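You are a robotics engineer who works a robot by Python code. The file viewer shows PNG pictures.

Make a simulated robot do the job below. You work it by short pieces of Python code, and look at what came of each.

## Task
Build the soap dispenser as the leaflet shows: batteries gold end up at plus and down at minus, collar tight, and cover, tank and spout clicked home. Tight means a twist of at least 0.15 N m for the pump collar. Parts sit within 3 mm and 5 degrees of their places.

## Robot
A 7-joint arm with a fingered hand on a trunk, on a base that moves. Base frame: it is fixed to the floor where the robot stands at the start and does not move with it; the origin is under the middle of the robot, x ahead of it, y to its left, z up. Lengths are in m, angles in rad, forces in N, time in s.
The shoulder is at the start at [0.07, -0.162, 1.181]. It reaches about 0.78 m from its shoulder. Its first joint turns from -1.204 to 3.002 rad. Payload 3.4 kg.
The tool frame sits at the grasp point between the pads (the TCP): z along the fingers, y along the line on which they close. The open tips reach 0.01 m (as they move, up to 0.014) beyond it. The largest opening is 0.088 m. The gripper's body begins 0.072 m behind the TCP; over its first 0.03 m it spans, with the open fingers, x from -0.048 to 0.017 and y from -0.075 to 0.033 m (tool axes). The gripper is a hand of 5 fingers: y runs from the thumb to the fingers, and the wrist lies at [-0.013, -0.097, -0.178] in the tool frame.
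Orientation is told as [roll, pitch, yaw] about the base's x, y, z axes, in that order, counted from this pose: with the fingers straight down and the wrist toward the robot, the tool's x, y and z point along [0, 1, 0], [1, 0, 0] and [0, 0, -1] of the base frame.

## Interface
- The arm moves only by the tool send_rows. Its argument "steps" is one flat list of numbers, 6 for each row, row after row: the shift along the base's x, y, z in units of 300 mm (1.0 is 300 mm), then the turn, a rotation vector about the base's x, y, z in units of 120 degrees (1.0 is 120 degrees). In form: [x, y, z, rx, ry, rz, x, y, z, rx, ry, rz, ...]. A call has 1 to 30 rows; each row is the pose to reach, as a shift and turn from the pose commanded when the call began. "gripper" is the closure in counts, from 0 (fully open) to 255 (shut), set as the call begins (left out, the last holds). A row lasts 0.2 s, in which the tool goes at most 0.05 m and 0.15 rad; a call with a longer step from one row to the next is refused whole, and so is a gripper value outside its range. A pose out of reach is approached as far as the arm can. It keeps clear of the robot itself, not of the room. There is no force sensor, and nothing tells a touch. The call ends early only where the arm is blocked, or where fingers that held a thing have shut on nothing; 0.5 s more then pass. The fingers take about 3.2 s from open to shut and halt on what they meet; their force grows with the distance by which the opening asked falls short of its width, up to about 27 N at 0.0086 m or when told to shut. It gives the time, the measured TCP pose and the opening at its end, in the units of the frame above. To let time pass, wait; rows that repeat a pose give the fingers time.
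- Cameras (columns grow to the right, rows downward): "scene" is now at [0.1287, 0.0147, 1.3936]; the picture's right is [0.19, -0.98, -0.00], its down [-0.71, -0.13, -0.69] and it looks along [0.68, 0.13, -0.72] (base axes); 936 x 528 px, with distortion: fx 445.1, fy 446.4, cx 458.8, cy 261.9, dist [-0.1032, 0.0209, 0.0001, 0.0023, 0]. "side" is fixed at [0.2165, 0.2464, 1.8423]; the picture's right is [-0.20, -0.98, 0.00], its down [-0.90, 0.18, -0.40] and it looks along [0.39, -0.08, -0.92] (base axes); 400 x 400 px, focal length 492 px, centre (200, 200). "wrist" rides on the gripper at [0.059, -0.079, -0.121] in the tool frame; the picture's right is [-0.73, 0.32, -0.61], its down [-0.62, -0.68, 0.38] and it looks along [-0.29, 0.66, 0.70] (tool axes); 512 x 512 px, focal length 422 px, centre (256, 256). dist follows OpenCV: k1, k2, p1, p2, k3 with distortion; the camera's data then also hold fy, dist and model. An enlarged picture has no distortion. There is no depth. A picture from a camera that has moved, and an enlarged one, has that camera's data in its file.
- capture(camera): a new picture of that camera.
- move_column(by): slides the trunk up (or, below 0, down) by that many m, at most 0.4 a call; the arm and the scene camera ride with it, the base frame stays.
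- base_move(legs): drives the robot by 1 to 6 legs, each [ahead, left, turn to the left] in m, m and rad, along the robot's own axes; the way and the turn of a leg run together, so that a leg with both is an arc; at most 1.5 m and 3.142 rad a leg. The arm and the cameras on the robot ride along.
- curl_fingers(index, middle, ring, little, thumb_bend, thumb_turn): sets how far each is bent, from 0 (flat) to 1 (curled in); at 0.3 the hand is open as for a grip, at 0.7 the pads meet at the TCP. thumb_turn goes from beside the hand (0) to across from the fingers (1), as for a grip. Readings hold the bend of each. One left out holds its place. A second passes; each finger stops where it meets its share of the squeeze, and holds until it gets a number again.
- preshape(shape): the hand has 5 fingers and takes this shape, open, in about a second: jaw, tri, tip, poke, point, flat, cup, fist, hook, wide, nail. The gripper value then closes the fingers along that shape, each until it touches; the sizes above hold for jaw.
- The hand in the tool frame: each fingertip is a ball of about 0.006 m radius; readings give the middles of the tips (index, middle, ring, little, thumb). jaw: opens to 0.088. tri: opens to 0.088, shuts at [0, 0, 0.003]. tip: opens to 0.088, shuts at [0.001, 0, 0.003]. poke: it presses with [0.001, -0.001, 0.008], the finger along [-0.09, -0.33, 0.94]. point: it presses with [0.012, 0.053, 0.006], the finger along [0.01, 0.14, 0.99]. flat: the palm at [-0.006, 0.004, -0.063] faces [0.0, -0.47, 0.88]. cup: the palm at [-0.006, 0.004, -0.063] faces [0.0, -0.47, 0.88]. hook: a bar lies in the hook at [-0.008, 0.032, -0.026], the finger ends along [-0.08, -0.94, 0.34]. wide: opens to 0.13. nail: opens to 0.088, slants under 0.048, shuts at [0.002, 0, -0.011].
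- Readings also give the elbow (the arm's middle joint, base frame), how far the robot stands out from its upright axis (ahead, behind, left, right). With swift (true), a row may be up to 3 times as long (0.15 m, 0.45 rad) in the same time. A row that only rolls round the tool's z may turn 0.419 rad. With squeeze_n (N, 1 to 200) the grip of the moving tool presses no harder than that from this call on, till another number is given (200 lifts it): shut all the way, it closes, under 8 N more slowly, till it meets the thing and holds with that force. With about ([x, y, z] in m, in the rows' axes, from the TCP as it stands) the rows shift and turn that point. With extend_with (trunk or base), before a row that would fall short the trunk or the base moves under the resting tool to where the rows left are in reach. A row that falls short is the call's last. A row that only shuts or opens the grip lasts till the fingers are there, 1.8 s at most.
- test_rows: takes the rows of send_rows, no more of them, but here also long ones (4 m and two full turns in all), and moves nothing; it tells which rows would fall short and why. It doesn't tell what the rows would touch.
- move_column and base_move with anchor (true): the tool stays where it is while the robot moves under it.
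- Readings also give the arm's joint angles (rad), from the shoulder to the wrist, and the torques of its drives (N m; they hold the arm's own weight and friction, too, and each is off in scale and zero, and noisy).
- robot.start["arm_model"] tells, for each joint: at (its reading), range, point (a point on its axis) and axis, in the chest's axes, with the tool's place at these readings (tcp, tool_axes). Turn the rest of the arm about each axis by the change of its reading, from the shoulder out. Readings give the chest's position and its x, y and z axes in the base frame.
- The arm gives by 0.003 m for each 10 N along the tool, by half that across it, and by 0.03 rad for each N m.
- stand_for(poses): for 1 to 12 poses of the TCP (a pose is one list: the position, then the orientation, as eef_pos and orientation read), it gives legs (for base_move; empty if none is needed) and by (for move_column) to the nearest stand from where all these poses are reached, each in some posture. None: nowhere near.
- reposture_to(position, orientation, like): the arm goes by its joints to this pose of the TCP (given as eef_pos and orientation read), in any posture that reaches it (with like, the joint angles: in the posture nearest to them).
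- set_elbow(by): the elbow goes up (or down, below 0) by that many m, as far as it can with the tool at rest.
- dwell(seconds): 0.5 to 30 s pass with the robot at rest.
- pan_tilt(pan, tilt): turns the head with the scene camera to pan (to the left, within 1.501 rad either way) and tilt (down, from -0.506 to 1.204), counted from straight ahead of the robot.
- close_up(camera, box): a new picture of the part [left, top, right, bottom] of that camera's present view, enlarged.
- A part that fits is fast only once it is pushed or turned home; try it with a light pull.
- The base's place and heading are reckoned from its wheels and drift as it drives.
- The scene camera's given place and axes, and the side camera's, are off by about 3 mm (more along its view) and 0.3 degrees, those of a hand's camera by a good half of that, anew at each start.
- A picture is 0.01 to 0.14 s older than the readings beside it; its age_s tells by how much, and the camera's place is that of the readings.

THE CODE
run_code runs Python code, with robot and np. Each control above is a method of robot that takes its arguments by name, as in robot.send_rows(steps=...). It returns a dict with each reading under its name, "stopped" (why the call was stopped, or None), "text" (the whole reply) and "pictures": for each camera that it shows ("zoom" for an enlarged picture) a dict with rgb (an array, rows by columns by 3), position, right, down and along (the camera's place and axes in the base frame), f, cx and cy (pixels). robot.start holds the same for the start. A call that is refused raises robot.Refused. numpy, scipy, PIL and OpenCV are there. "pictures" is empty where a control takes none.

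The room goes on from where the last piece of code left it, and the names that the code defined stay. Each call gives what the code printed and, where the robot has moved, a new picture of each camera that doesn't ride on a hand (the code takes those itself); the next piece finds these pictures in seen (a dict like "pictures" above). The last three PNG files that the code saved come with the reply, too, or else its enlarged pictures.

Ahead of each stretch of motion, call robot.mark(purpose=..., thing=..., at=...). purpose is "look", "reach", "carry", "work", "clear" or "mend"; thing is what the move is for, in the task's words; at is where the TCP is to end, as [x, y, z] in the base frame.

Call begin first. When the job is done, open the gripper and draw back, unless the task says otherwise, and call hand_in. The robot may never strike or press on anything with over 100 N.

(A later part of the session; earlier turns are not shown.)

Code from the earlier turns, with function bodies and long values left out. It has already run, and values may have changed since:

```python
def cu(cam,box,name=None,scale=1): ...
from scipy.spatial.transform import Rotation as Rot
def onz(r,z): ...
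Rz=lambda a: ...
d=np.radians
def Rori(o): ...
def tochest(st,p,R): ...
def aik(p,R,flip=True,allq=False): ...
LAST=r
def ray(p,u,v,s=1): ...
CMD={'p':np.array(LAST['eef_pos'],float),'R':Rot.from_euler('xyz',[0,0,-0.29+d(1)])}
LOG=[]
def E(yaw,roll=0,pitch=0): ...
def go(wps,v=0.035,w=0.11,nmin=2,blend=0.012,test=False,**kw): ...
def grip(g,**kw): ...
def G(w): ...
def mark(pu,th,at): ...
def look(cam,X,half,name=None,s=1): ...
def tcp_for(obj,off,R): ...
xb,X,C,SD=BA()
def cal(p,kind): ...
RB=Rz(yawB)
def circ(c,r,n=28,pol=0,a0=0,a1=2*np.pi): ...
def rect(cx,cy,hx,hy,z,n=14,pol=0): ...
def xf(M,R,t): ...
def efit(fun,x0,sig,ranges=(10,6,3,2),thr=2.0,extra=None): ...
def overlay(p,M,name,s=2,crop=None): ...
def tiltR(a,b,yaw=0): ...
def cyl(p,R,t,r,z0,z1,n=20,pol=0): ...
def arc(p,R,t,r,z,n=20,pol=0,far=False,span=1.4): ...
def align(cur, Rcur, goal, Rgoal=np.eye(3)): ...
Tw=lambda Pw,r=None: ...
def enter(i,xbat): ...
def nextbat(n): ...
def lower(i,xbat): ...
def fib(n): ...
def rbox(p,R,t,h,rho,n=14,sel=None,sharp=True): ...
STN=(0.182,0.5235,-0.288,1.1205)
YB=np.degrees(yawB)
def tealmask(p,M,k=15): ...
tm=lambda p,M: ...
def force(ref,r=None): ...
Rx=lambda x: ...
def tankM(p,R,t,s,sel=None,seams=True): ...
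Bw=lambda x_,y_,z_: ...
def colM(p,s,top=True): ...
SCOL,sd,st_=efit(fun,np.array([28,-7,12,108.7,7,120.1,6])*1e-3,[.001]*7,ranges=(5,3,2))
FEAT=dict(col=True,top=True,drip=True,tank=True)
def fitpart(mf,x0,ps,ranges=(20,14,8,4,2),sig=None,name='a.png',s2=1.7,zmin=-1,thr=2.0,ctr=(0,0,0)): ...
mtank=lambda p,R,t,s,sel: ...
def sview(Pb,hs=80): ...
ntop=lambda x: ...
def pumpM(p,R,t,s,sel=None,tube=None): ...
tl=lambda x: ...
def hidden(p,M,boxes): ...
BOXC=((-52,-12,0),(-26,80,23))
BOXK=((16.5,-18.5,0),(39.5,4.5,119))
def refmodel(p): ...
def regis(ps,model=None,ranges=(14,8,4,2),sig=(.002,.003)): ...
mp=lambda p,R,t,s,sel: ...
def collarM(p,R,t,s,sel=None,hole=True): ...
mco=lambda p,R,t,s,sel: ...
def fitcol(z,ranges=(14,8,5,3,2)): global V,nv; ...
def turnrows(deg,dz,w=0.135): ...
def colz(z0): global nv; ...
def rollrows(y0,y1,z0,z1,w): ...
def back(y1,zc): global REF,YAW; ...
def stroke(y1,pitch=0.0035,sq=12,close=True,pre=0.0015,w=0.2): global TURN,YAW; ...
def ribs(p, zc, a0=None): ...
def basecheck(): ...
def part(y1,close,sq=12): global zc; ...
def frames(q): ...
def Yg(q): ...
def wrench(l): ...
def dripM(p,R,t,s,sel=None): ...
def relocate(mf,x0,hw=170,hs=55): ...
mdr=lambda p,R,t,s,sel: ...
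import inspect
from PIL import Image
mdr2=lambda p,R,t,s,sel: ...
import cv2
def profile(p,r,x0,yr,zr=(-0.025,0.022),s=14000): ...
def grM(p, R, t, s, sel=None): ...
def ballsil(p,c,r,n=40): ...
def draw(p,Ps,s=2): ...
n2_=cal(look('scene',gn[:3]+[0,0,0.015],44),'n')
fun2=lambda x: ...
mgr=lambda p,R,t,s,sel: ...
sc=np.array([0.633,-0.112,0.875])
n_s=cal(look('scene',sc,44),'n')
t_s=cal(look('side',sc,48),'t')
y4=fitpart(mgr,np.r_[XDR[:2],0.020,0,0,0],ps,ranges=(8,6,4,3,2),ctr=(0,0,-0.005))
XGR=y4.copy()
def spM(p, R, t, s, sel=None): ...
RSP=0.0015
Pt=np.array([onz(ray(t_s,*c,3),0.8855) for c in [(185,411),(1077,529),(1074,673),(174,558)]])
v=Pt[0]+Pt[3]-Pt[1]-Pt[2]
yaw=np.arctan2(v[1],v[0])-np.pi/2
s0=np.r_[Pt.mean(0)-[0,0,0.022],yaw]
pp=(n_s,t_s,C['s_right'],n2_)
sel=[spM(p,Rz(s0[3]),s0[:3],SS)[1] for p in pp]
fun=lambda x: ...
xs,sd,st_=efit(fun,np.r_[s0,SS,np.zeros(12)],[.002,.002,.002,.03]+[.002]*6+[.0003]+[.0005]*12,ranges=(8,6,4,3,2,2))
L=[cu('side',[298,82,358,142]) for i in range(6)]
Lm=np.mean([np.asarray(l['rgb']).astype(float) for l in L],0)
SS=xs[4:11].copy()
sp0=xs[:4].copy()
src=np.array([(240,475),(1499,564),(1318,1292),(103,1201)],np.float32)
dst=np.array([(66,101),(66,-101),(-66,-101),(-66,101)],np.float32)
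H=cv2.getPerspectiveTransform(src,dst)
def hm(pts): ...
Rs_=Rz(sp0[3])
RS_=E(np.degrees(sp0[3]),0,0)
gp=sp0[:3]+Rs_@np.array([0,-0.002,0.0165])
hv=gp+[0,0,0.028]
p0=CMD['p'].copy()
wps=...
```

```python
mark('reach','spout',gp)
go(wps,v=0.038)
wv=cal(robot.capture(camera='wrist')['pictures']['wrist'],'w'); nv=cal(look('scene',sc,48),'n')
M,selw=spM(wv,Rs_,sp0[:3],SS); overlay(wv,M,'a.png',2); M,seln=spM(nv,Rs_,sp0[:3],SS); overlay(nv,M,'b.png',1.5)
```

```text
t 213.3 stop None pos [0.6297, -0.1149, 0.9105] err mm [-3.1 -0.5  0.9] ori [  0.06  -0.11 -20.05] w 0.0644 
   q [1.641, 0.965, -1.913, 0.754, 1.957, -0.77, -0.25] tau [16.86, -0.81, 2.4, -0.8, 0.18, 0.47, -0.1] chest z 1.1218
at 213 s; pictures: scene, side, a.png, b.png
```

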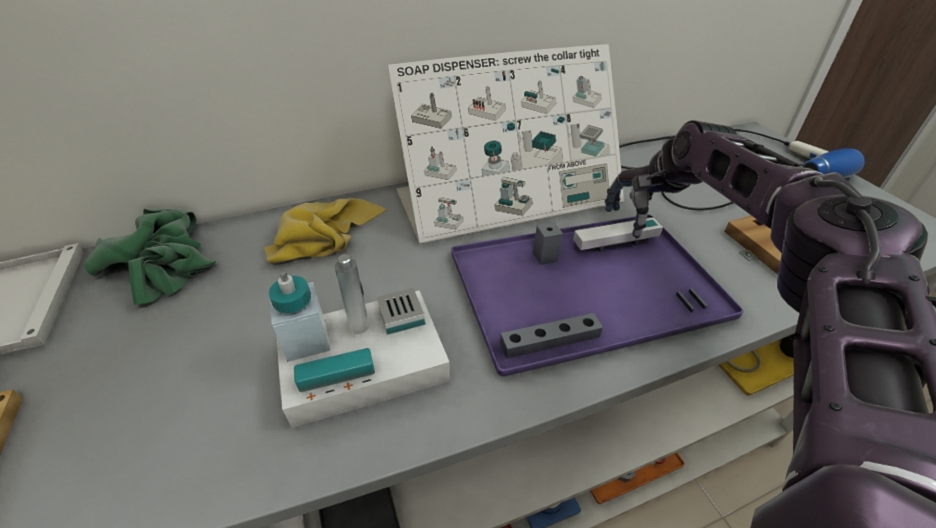

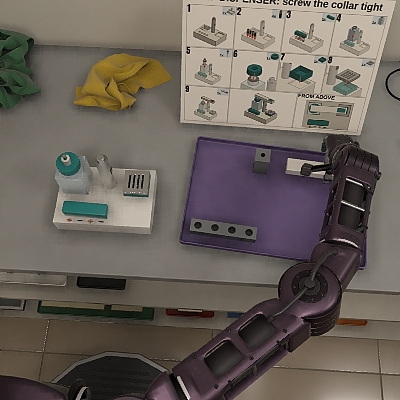

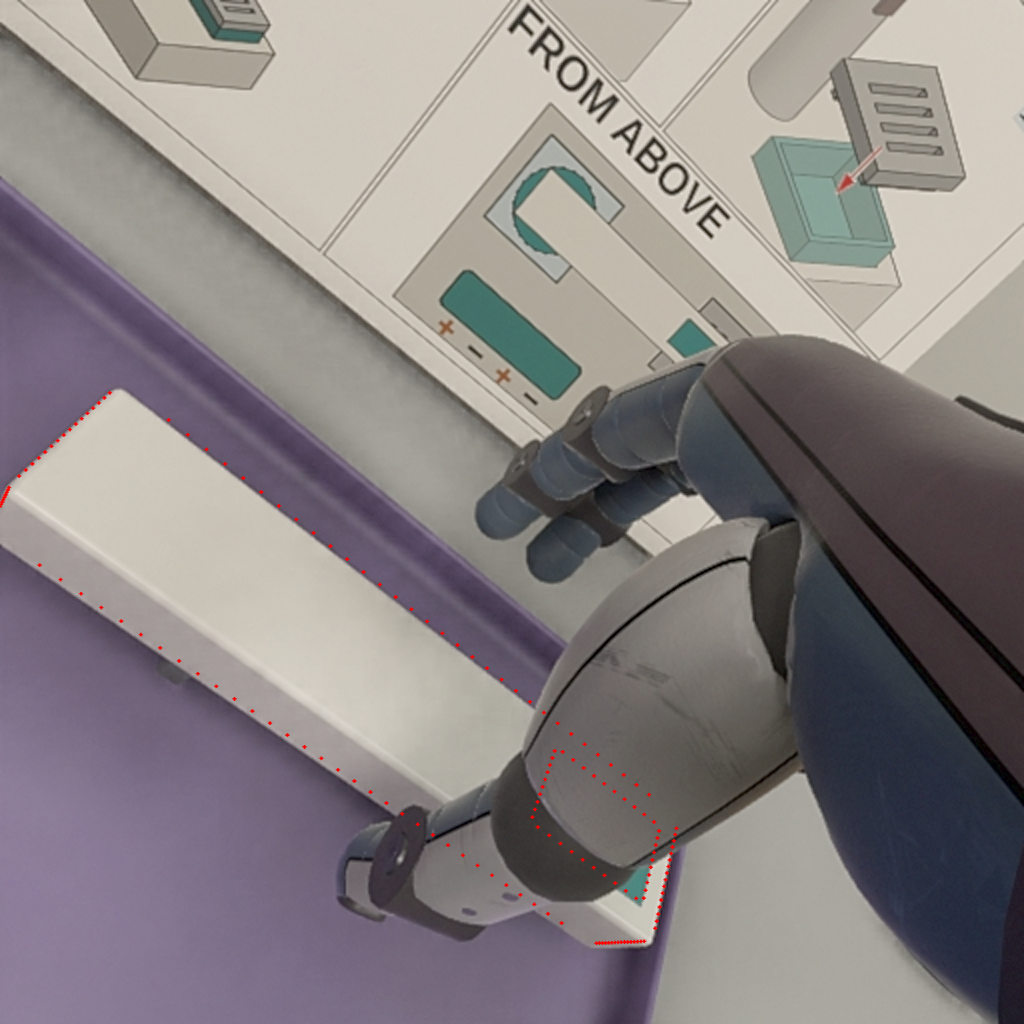

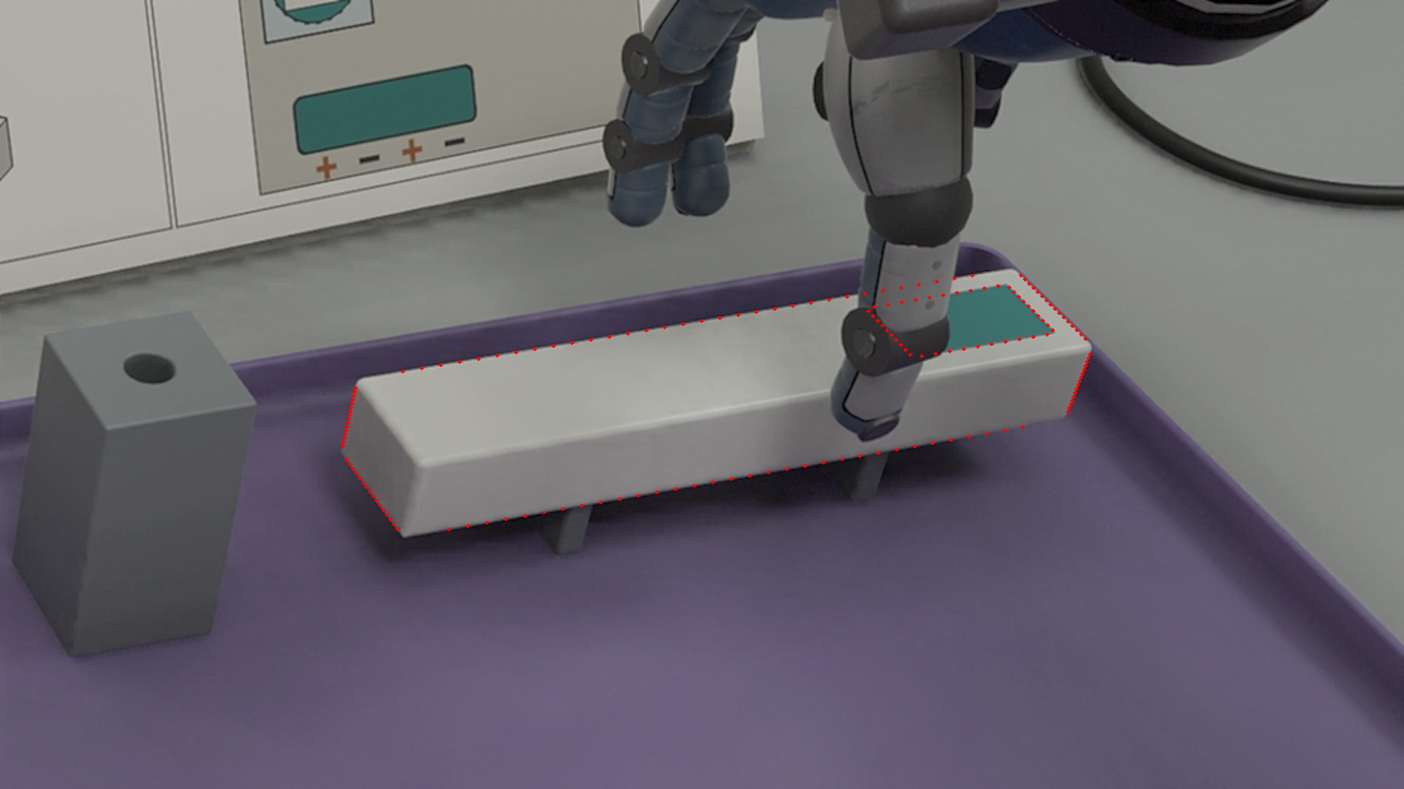

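```python
fun=lambda x:[(wv,spM(wv,tiltR(*x[3:6]),x[:3],SS,selw)[0])]
xw,sd,st_=efit(fun,np.r_[sp0[:3],0,0,sp0[3]],[.003]*3+[.005,.005,.02],ranges=(6,4,3,2,2)); print(np.round(xw[:3]*1e3,2),np.degrees(xw[3:]),sd*1e3,st_,'in tool',Tw(xw[:3])*1e3,Tw(sp0[:3])*1e3)
print([ (round(l['time'],1),l['gripper_width'],np.round(np.array(l['fingertips'])[[0,1,4]][:,1:].ravel()*1e3,1).tolist()) for l in LOG if 0.017<l['gripper_width']<0.027 and l.get('shape')=='tri'][:12])
```

```text
[ 632.48 -112.07  865.22] [  0.067   -0.0004 -20.3068] [0.098  0.0626 0.1825 3.3727 4.3551 1.7427] (104, 112, 0.19) in tool [ 3.5644  1.5464 45.2917] [ 3.5377  2.6517 45.393 ]
[(76.2, 0.0219, [15.2, 3.0, 15.8, 3.6, -18.1, 2.3]), (81.2, 0.0211, [14.4, 3.2, 16.1, 2.8, -17.8, 2.5]), (82.6, 0.0211, [14.4, 3.2, 16.1, 2.8, -17.8, 2.5]), (84.3, 0.019, [15.7, 3.0, 15.7, 3.1, -16.3, 1.9]), (85.6, 0.0191, [15.7, 3.0, 15.7, 3.1, -16.3, 1.9]), (86.8, 0.0182, [15.7, 3.0, 15.7, 3.1, -16.3, 1.9]), (99.0, 0.0256, [19.7, 3.1, 19.6, 2.8, -24.1, 2.9]), (99.8, 0.0256, [19.7, 3.1, 19.6, 2.8, -24.1, 2.9]), (101.0, 0.0249, [19.6, 4.0, 19.6, 2.8, -24.1, 2.9]), (101.9, 0.0214, [18.5, 3.9, 18.9, 3.9, -20.1, 3.5]), (103.5, 0.0216, [18.4, 3.8, 17.7, 3.4, -20.3, 1.0]), (104.1, 0.022, [18.9, 4.4, 19.4, 2.6, -20.3, 1.0])]
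at 213 s; pictures: none, as the robot has not moved
```

```python
REF=LAST
pg=CMD['p']+Rs_@np.array([0.0016,0.0025,-0.029])
go([pg],v=0.011,gripper=G(0.044)); force(REF)
r=grip(G(0.012),squeeze_n=24); force(REF)
print(r['gripper_width'],r['fingertips'],np.round(wrench(LOG[-1])[0],2))
wv=cal(robot.capture(camera='wrist')['pictures']['wrist'],'w'); nv=cal(look('scene',sc,48),'n')
fun=lambda x:[(wv,spM(wv,tiltR(*x[3:6]),x[:3],SS,selw)[0])]
xw2,sd,st_=efit(fun,xw,[.003]*3+[.02,.02,.02],ranges=(9,6,4,3,2,2)); print(np.round(xw2[:3]*1e3,2),np.degrees(xw2[3:]),sd*1e3,st_,'in tool',Tw(xw2[:3])*1e3)
overlay(*fun(xw2)[0],'a.png',2); overlay(nv,spM(nv,Rs_,sp0[:3],SS)[0],'b.png',1.5)
```

```text
t 214.8 stop None pos [0.634, -0.1129, 0.8794] err mm [-1.2 -0.3 -1.2] ori [  0.06   0.   -20.05] w 0.0436 
   q [1.553, 0.941, -1.878, 0.714, 1.979, -0.721, -0.279] tau [16.98, 0.27, 2.45, -0.51, 0.18, 0.54, -0.09] chest z 1.1218
force on hand (dispenser axes) N [ 0.2  0.1 -0.4]
t 216.1 stop None pos [0.6341, -0.113, 0.8793] err mm [-1.1 -0.4 -1.3] ori [  0.06   0.   -20.05] w 0.022 
   q [1.555, 0.941, -1.878, 0.714, 1.979, -0.721, -0.279] tau [16.78, 0.34, 2.33, -0.65, 0.2, 0.57, -0.08] chest z 1.1218
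force on hand (dispenser axes) N [-0.1  0.3 -0.1]
0.022 [[0.0059, 0.0182, 0.003], [-0.0084, 0.0182, 0.0032], [-0.0212, -0.0057, -0.0506], [-0.03, -0.006, -0.0566], [0.0005, -0.0174, 0.0018]] [-0.15  0.01 -0.41 -0.04  0.   -0.03]
[ 635.01 -112.03  866.56] [  0.2778   0.8818 -22.2537] [0.1207 0.0462 0.1627 3.5927 4.8781 2.0214] (133, 134, 0.16) in tool [ 1.2123  0.5177 12.7374]
at 216 s; pictures: scene, side, a.png, b.png
```

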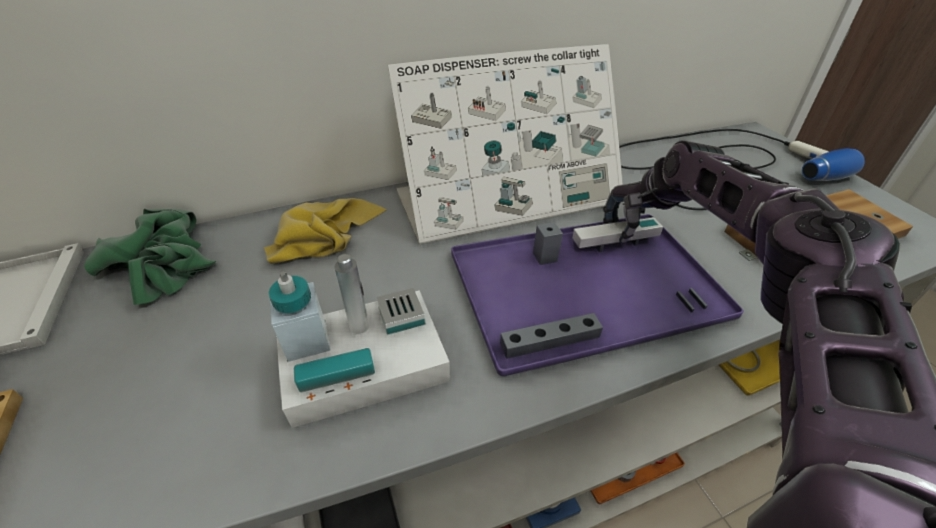

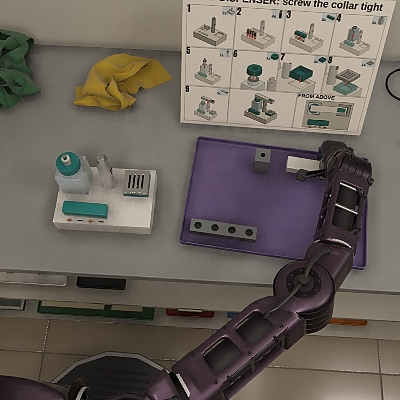

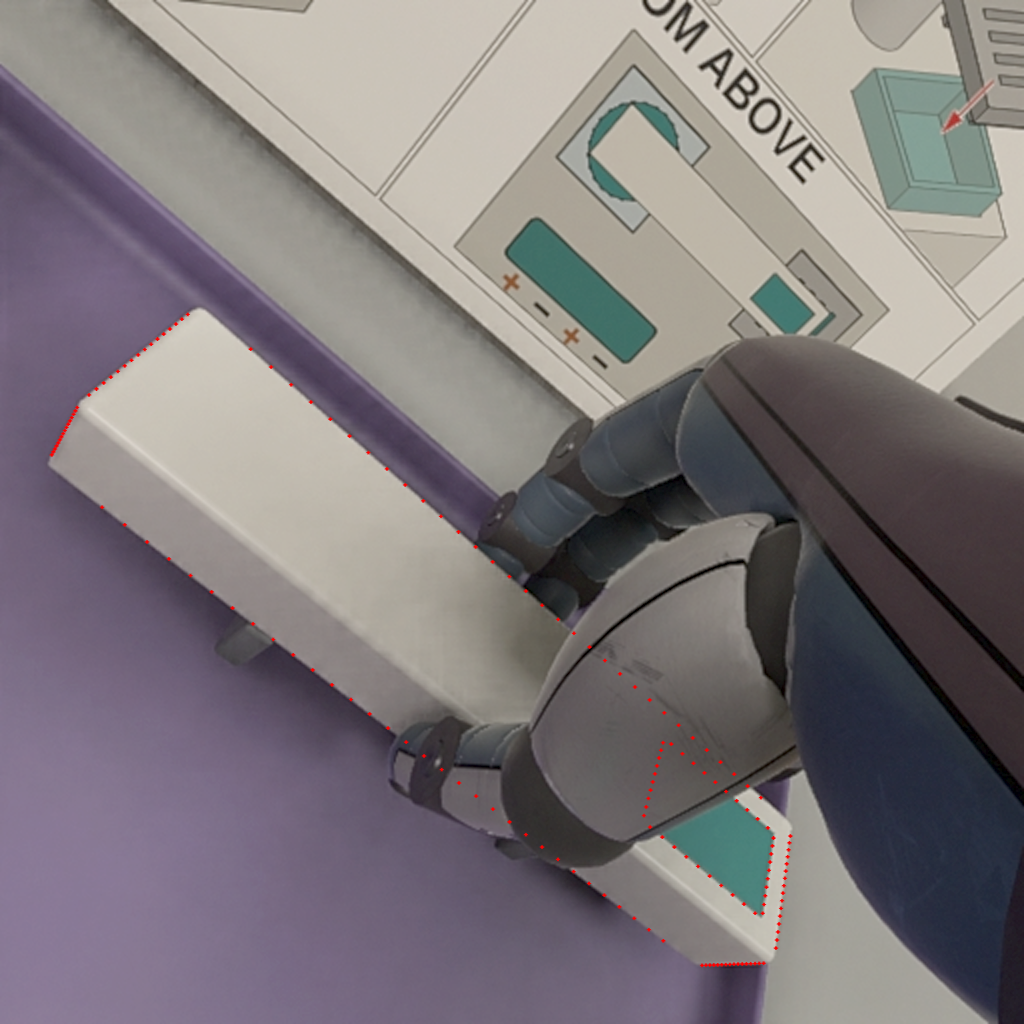

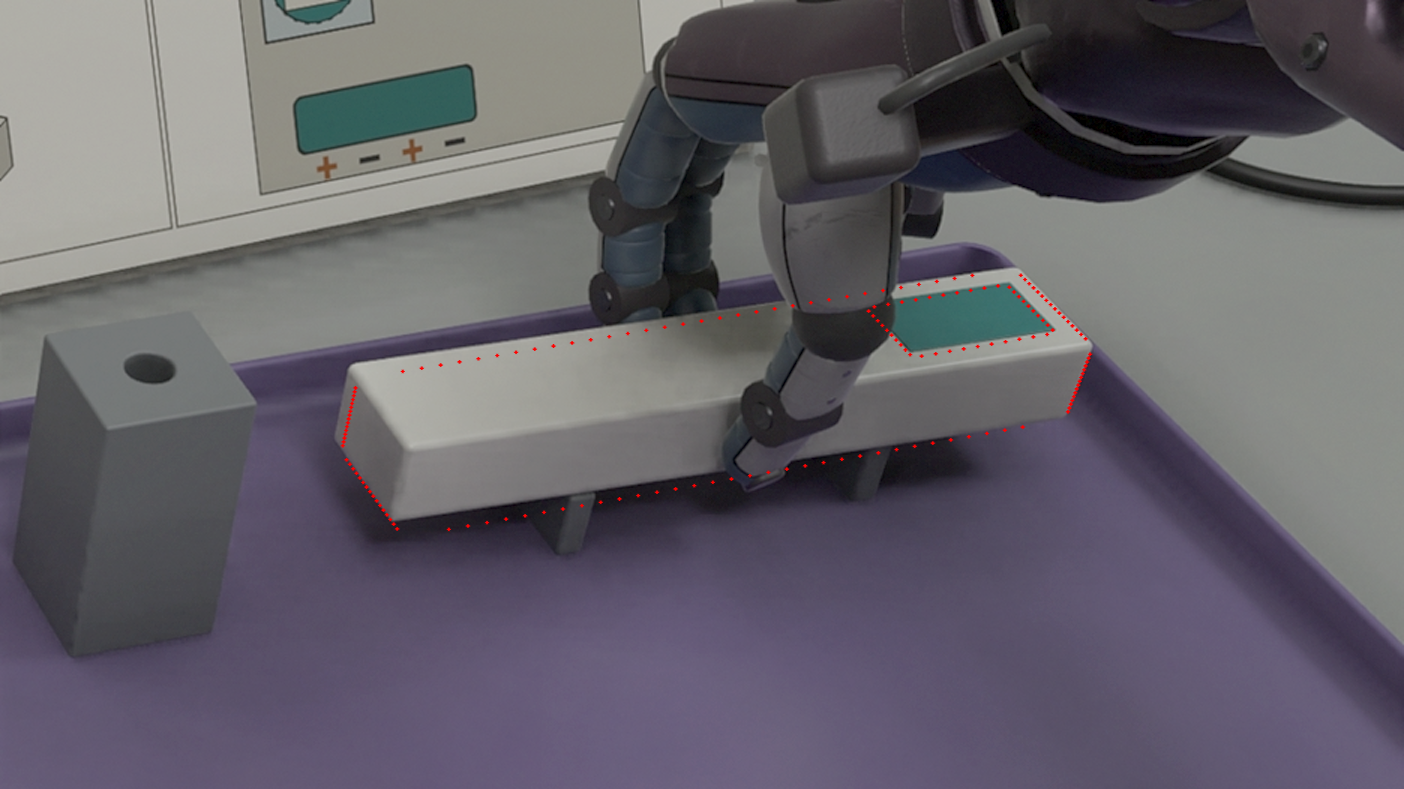

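```python
offS=Tw(xw2[:3]); RinS=Rori(LAST['orientation']).T@tiltR(*xw2[3:6])
dR=RB@tiltR(*xw2[3:6]).T; Rp=Rot.from_matrix(dR)*CMD['R']; print(Rp.as_euler('xyz',degrees=True))
GS=np.array([0.028,0.001])
ph=tcp_for(Bw(*GS,0.1304+0.0015),offS,Rp); p0=CMD['p'].copy()
wps=[p0+[0,0,0.05],np.r_[p0[:2]+0.04*(ph[:2]-p0[:2]),0.965],(np.r_[p0[:2]+0.6*(ph[:2]-p0[:2]),1.050],Rp),(np.r_[p0[:2]+0.97*(ph[:2]-p0[:2]),1.050],Rp),(ph,Rp)]
go(wps,v=0.035,test=True)
mark('carry','spout',ph-[0,0,0.022])
go(wps,v=0.035)
REF=LAST; print(np.round(wrench(LOG[-1])[0],2))
wv=cal(robot.capture(camera='wrist')['pictures']['wrist'],'w'); nv=cal(look('scene',Bw(0.02,0,0.07),95),'n'); tv=cal(look('side',Bw(0.01,0,0.06),60),'t')
M0=lambda p:np.vstack([spM(p,RB,Bw(*GS,0.1304),SS)[0],refmodel(p)])
overlay(wv,M0(wv),'a.png',2); overlay(nv,M0(nv),'b.png',1.7); overlay(tv,M0(tv),'c.png',2.5)
```

```text
[  0.0446  -0.9235 -13.0841]
18 every row is in reach
fingertips at the last pose, as now bent (base frame): [[0.708, 0.355, 1.029], [0.705, 0.342, 1.029], [0.678, 0.335, 1.083], [0.675, 0.325, 1.088], [0.672, 0.358, 1.029]]
t 220.8 stop None pos [0.6885, 0.3539, 1.0329] err mm [-1.7  0.7  1.5] ori [  0.17  -1.09 -12.89] w 0.0208 
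   q [2.143, 0.433, -2.011, 1.829, 1.356, -1.093, 1.414] tau [16.41, 0.31, 3.11, -1.08, -0.59, 0.2, -0.06] chest z 1.1215
[ 0.54  0.52 -0.03 -0.13  0.13 -0.07]
at 221 s; pictures: scene, side, a.png, b.png, c.png
```

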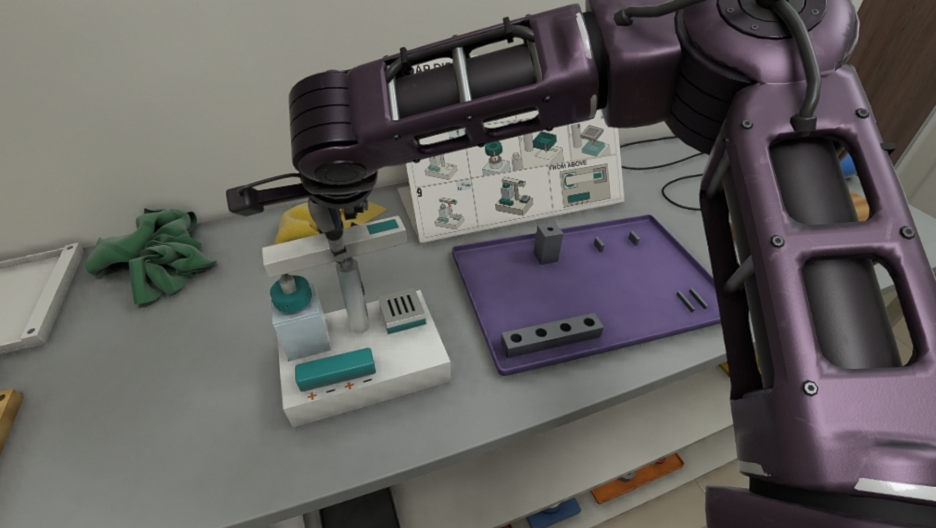

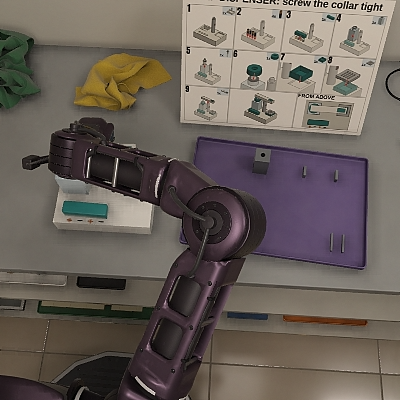

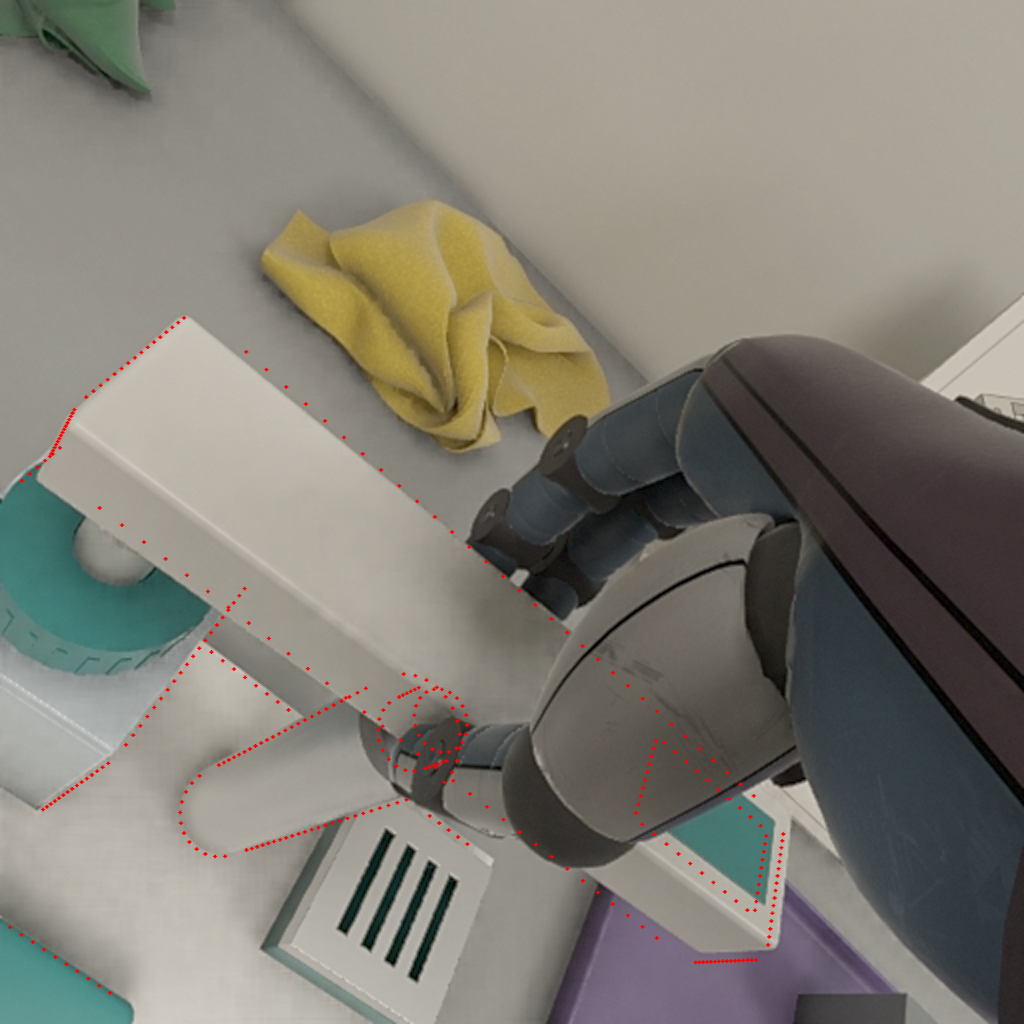

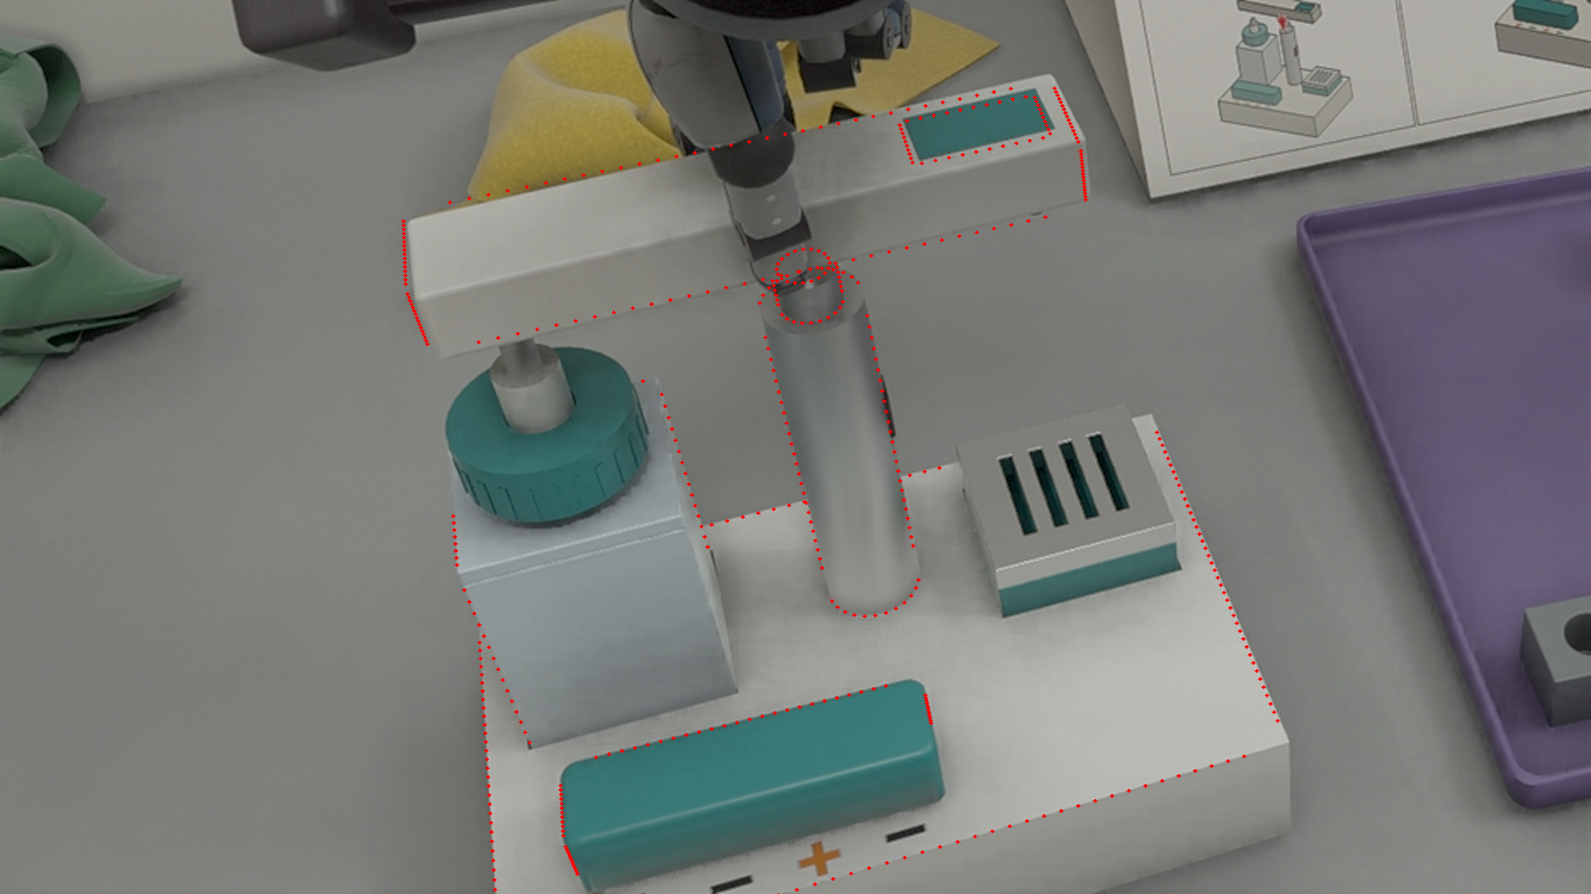

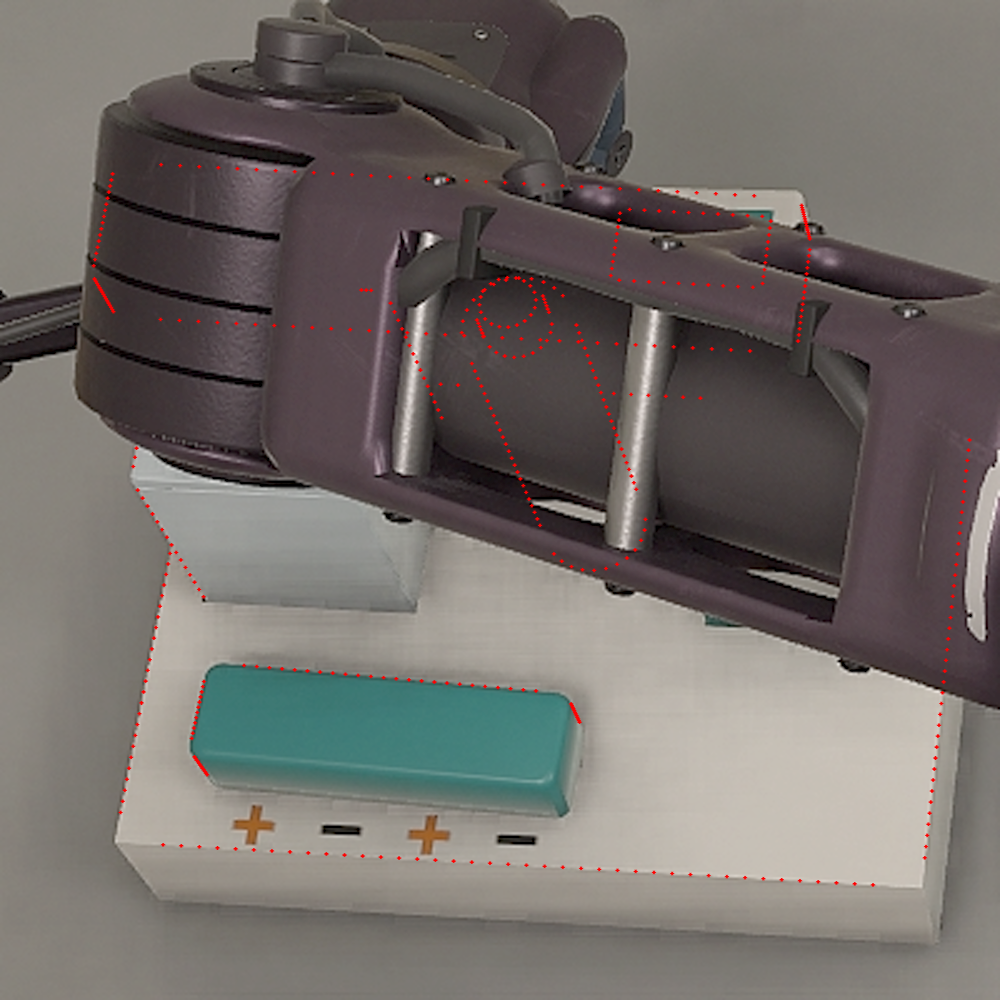

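```python
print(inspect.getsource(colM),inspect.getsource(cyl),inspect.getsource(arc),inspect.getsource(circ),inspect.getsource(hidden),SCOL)
_ref0=refmodel
def refmodel(p):
    Gm=mgr(p,RB@tiltR(*XGR[3:6]),Bw(*XGR[:3]),None,None)[0]; Gm=Gm[~hidden(p,Gm,[BOXK if BOXK[1][2]>100 else BOXC,FEAT['occ'][-1]])]
    return np.vstack([_ref0(p),Gm])
print(BOXK,BOXC)
FEAT['occ'].append(((10,-80,128),(46,82,153)))
msp=lambda p,R,t,s,sel:spM(p,R,t,SS,sel)
def spviews():
    a=cal(robot.capture(camera='wrist')['pictures']['wrist'],'w'); c_=cal(look('scene',Bw(0.02,0,0.07),95),'n')
    return regis([a])[0],regis([c_],ranges=(8,4,2,2))[0]
def spfit(ps,x0,ranges=(12,8,5,3,2)):
    x=fitpart(msp,x0,ps,ranges=ranges)
    Mf=lambda p:np.vstack([spM(p,RB@tiltR(*x[3:6]),Bw(*x[:3]),SS)[0],refmodel(p)])
    overlay(ps[0],Mf(ps[0]),'a.png',2); overlay(ps[1],Mf(ps[1]),'b.png',1.7)
    R=tiltR(*x[3:6]); print('column socket',np.round((x[:3]+R@[0,-0.008,0])*1e3,2),'pump socket',np.round((x[:3]+R@[0,0.062,0])*1e3,2))
    return x
ps=spviews(); z1=spfit(ps,np.r_[GS,0.1304,0,0,d(1.5)])
```

```text
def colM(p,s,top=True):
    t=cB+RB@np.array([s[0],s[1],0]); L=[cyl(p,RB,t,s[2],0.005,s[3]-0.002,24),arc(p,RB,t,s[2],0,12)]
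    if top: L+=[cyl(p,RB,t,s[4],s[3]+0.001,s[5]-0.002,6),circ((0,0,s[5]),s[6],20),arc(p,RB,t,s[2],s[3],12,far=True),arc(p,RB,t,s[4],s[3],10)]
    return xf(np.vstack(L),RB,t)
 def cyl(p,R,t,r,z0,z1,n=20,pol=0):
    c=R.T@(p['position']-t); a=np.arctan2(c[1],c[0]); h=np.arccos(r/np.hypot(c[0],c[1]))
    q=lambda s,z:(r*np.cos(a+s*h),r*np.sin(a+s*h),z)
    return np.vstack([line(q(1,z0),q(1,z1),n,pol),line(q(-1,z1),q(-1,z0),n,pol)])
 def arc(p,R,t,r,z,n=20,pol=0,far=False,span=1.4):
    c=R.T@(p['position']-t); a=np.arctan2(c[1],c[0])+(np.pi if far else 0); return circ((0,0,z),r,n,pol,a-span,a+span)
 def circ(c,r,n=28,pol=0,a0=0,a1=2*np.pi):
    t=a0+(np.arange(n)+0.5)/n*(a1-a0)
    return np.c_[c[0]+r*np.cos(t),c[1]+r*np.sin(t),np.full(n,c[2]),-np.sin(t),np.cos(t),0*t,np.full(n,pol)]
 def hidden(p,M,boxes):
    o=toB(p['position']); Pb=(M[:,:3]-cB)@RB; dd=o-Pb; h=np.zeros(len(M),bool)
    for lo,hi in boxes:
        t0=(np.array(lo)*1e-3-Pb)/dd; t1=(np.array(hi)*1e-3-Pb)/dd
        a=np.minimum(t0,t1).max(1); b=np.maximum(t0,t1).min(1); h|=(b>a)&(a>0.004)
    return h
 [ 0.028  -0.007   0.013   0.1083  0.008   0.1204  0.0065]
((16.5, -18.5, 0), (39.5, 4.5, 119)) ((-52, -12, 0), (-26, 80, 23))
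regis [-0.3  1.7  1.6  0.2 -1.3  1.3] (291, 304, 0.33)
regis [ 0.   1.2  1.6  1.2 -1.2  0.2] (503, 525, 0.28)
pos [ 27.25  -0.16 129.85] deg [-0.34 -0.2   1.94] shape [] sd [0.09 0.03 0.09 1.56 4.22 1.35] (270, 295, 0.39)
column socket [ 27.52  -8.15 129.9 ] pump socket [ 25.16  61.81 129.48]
at 221 s; pictures: a.png, b.png
```

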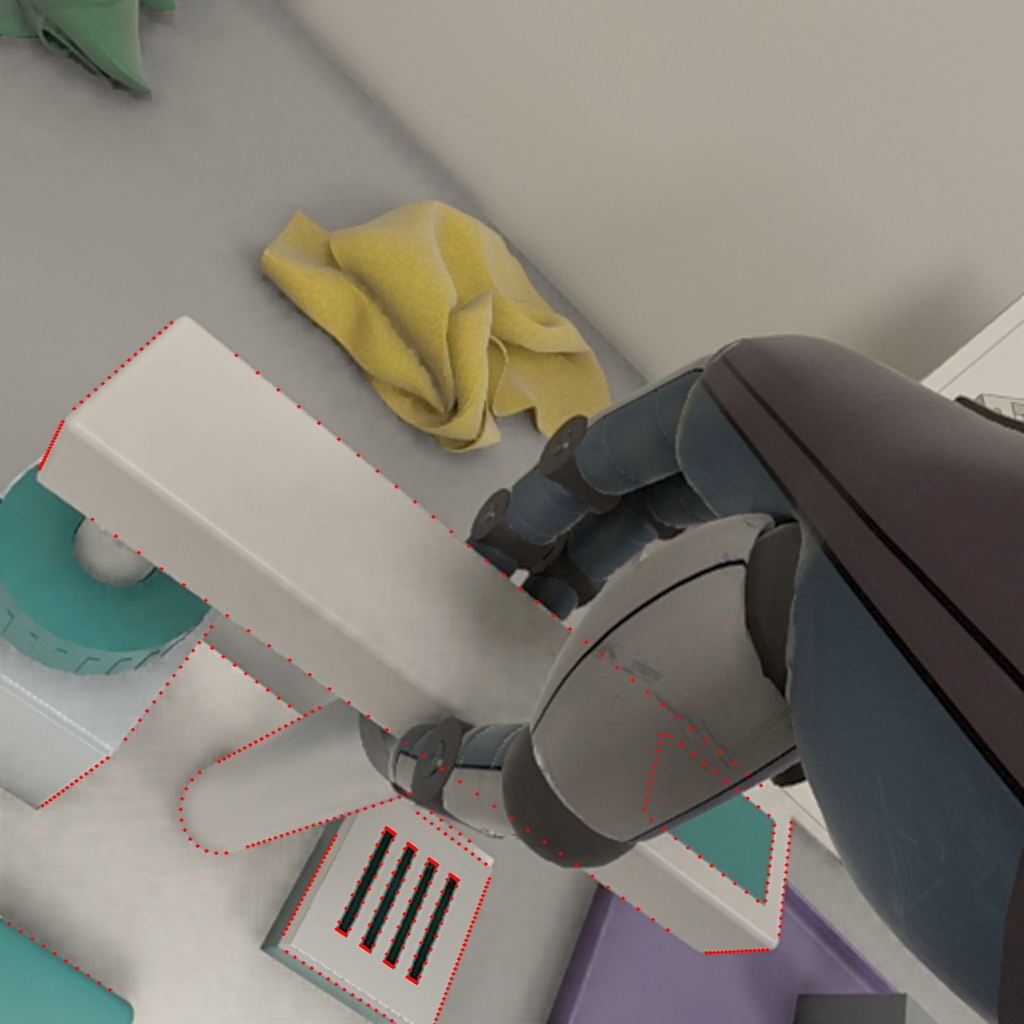

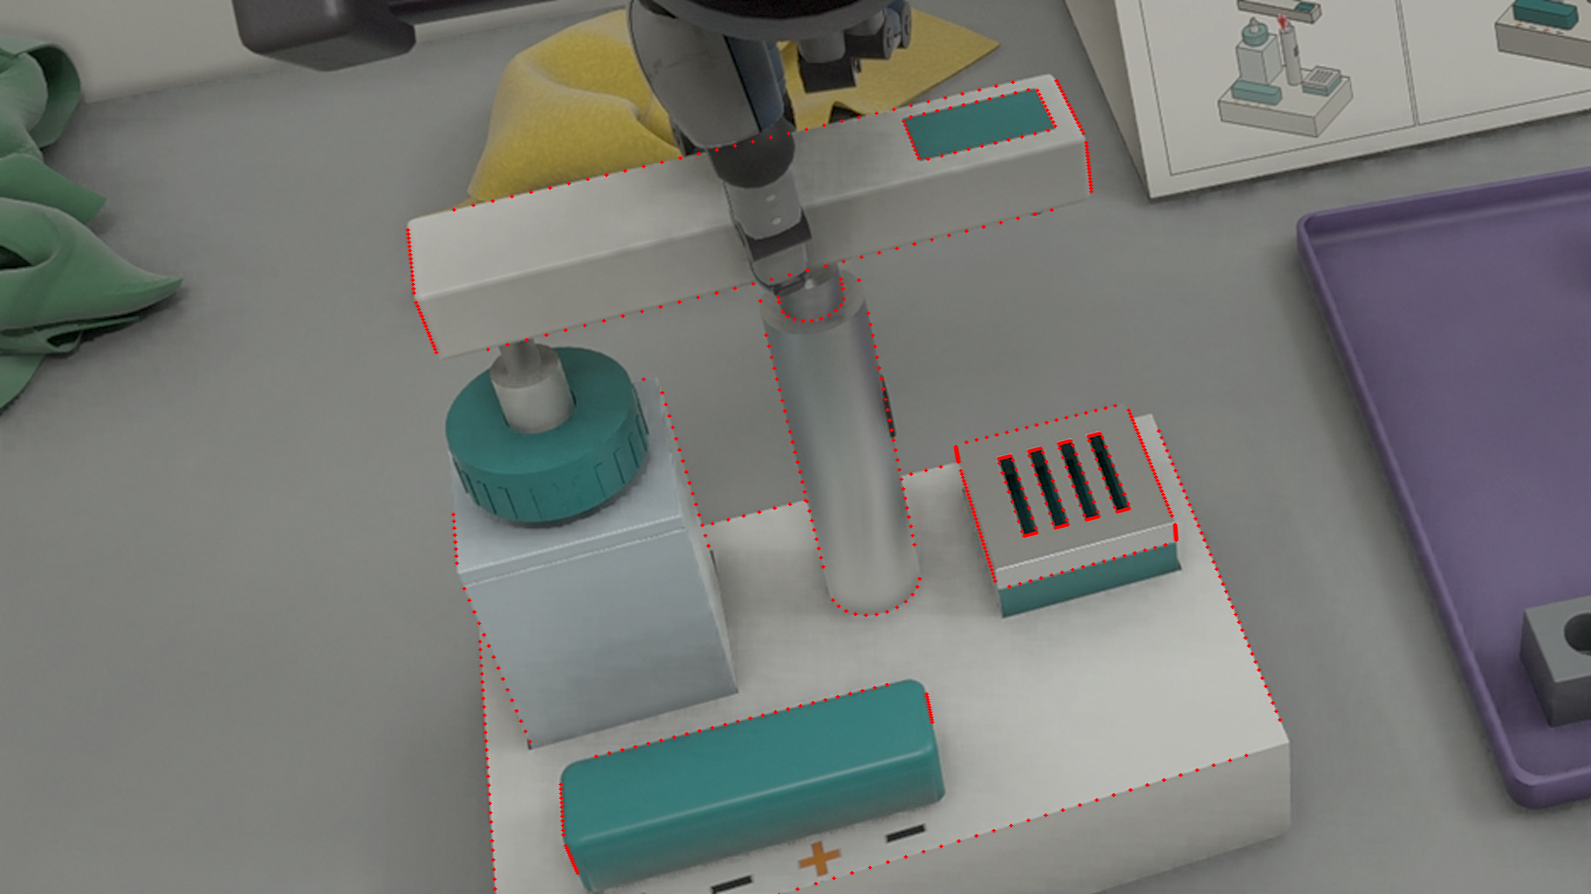

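```python
RGS=tiltR(0,0,d(-0.1))
tg=align(z1[:3],tiltR(*z1[3:6]),np.r_[GS,0.1222],RGS)
go([tg],v=0.008)
FEAT['occ'][-1]=((11,-79,120),(45,81,144))
ps=spviews(); z2=spfit(ps,np.r_[GS,0.1222,0,0,0],(8,5,3,2,2)); force(REF)
```

```text
t 221.6 stop None pos [0.6904, 0.3552, 1.0246] err mm [-0.8  1.1  0.8] ori [  0.34  -0.92 -15.18] w 0.0208 
   q [2.128, 0.415, -2.019, 1.826, 1.337, -1.108, 1.47] tau [16.57, -0.43, 2.95, -1.38, -0.65, 0.2, -0.09] chest z 1.1215
regis [-1.2 -0.4  0.6  0.1 -1.2  2.2] (287, 304, 0.31)
regis [-0.1  1.1  1.6  0.9 -0.8  0.1] (495, 526, 0.3)
pos [ 28.73   0.92 121.6 ] deg [-0.41 -0.05 -0.58] shape [] sd [0.09 0.03 0.08 1.46 4.22 1.34] (252, 298, 0.32)
column socket [ 28.65  -7.08 121.65] pump socket [ 29.36  62.92 121.16]
force on hand (dispenser axes) N [-0.8 -0.1  0.4]
at 222 s; pictures: scene, side, a.png, b.png
```

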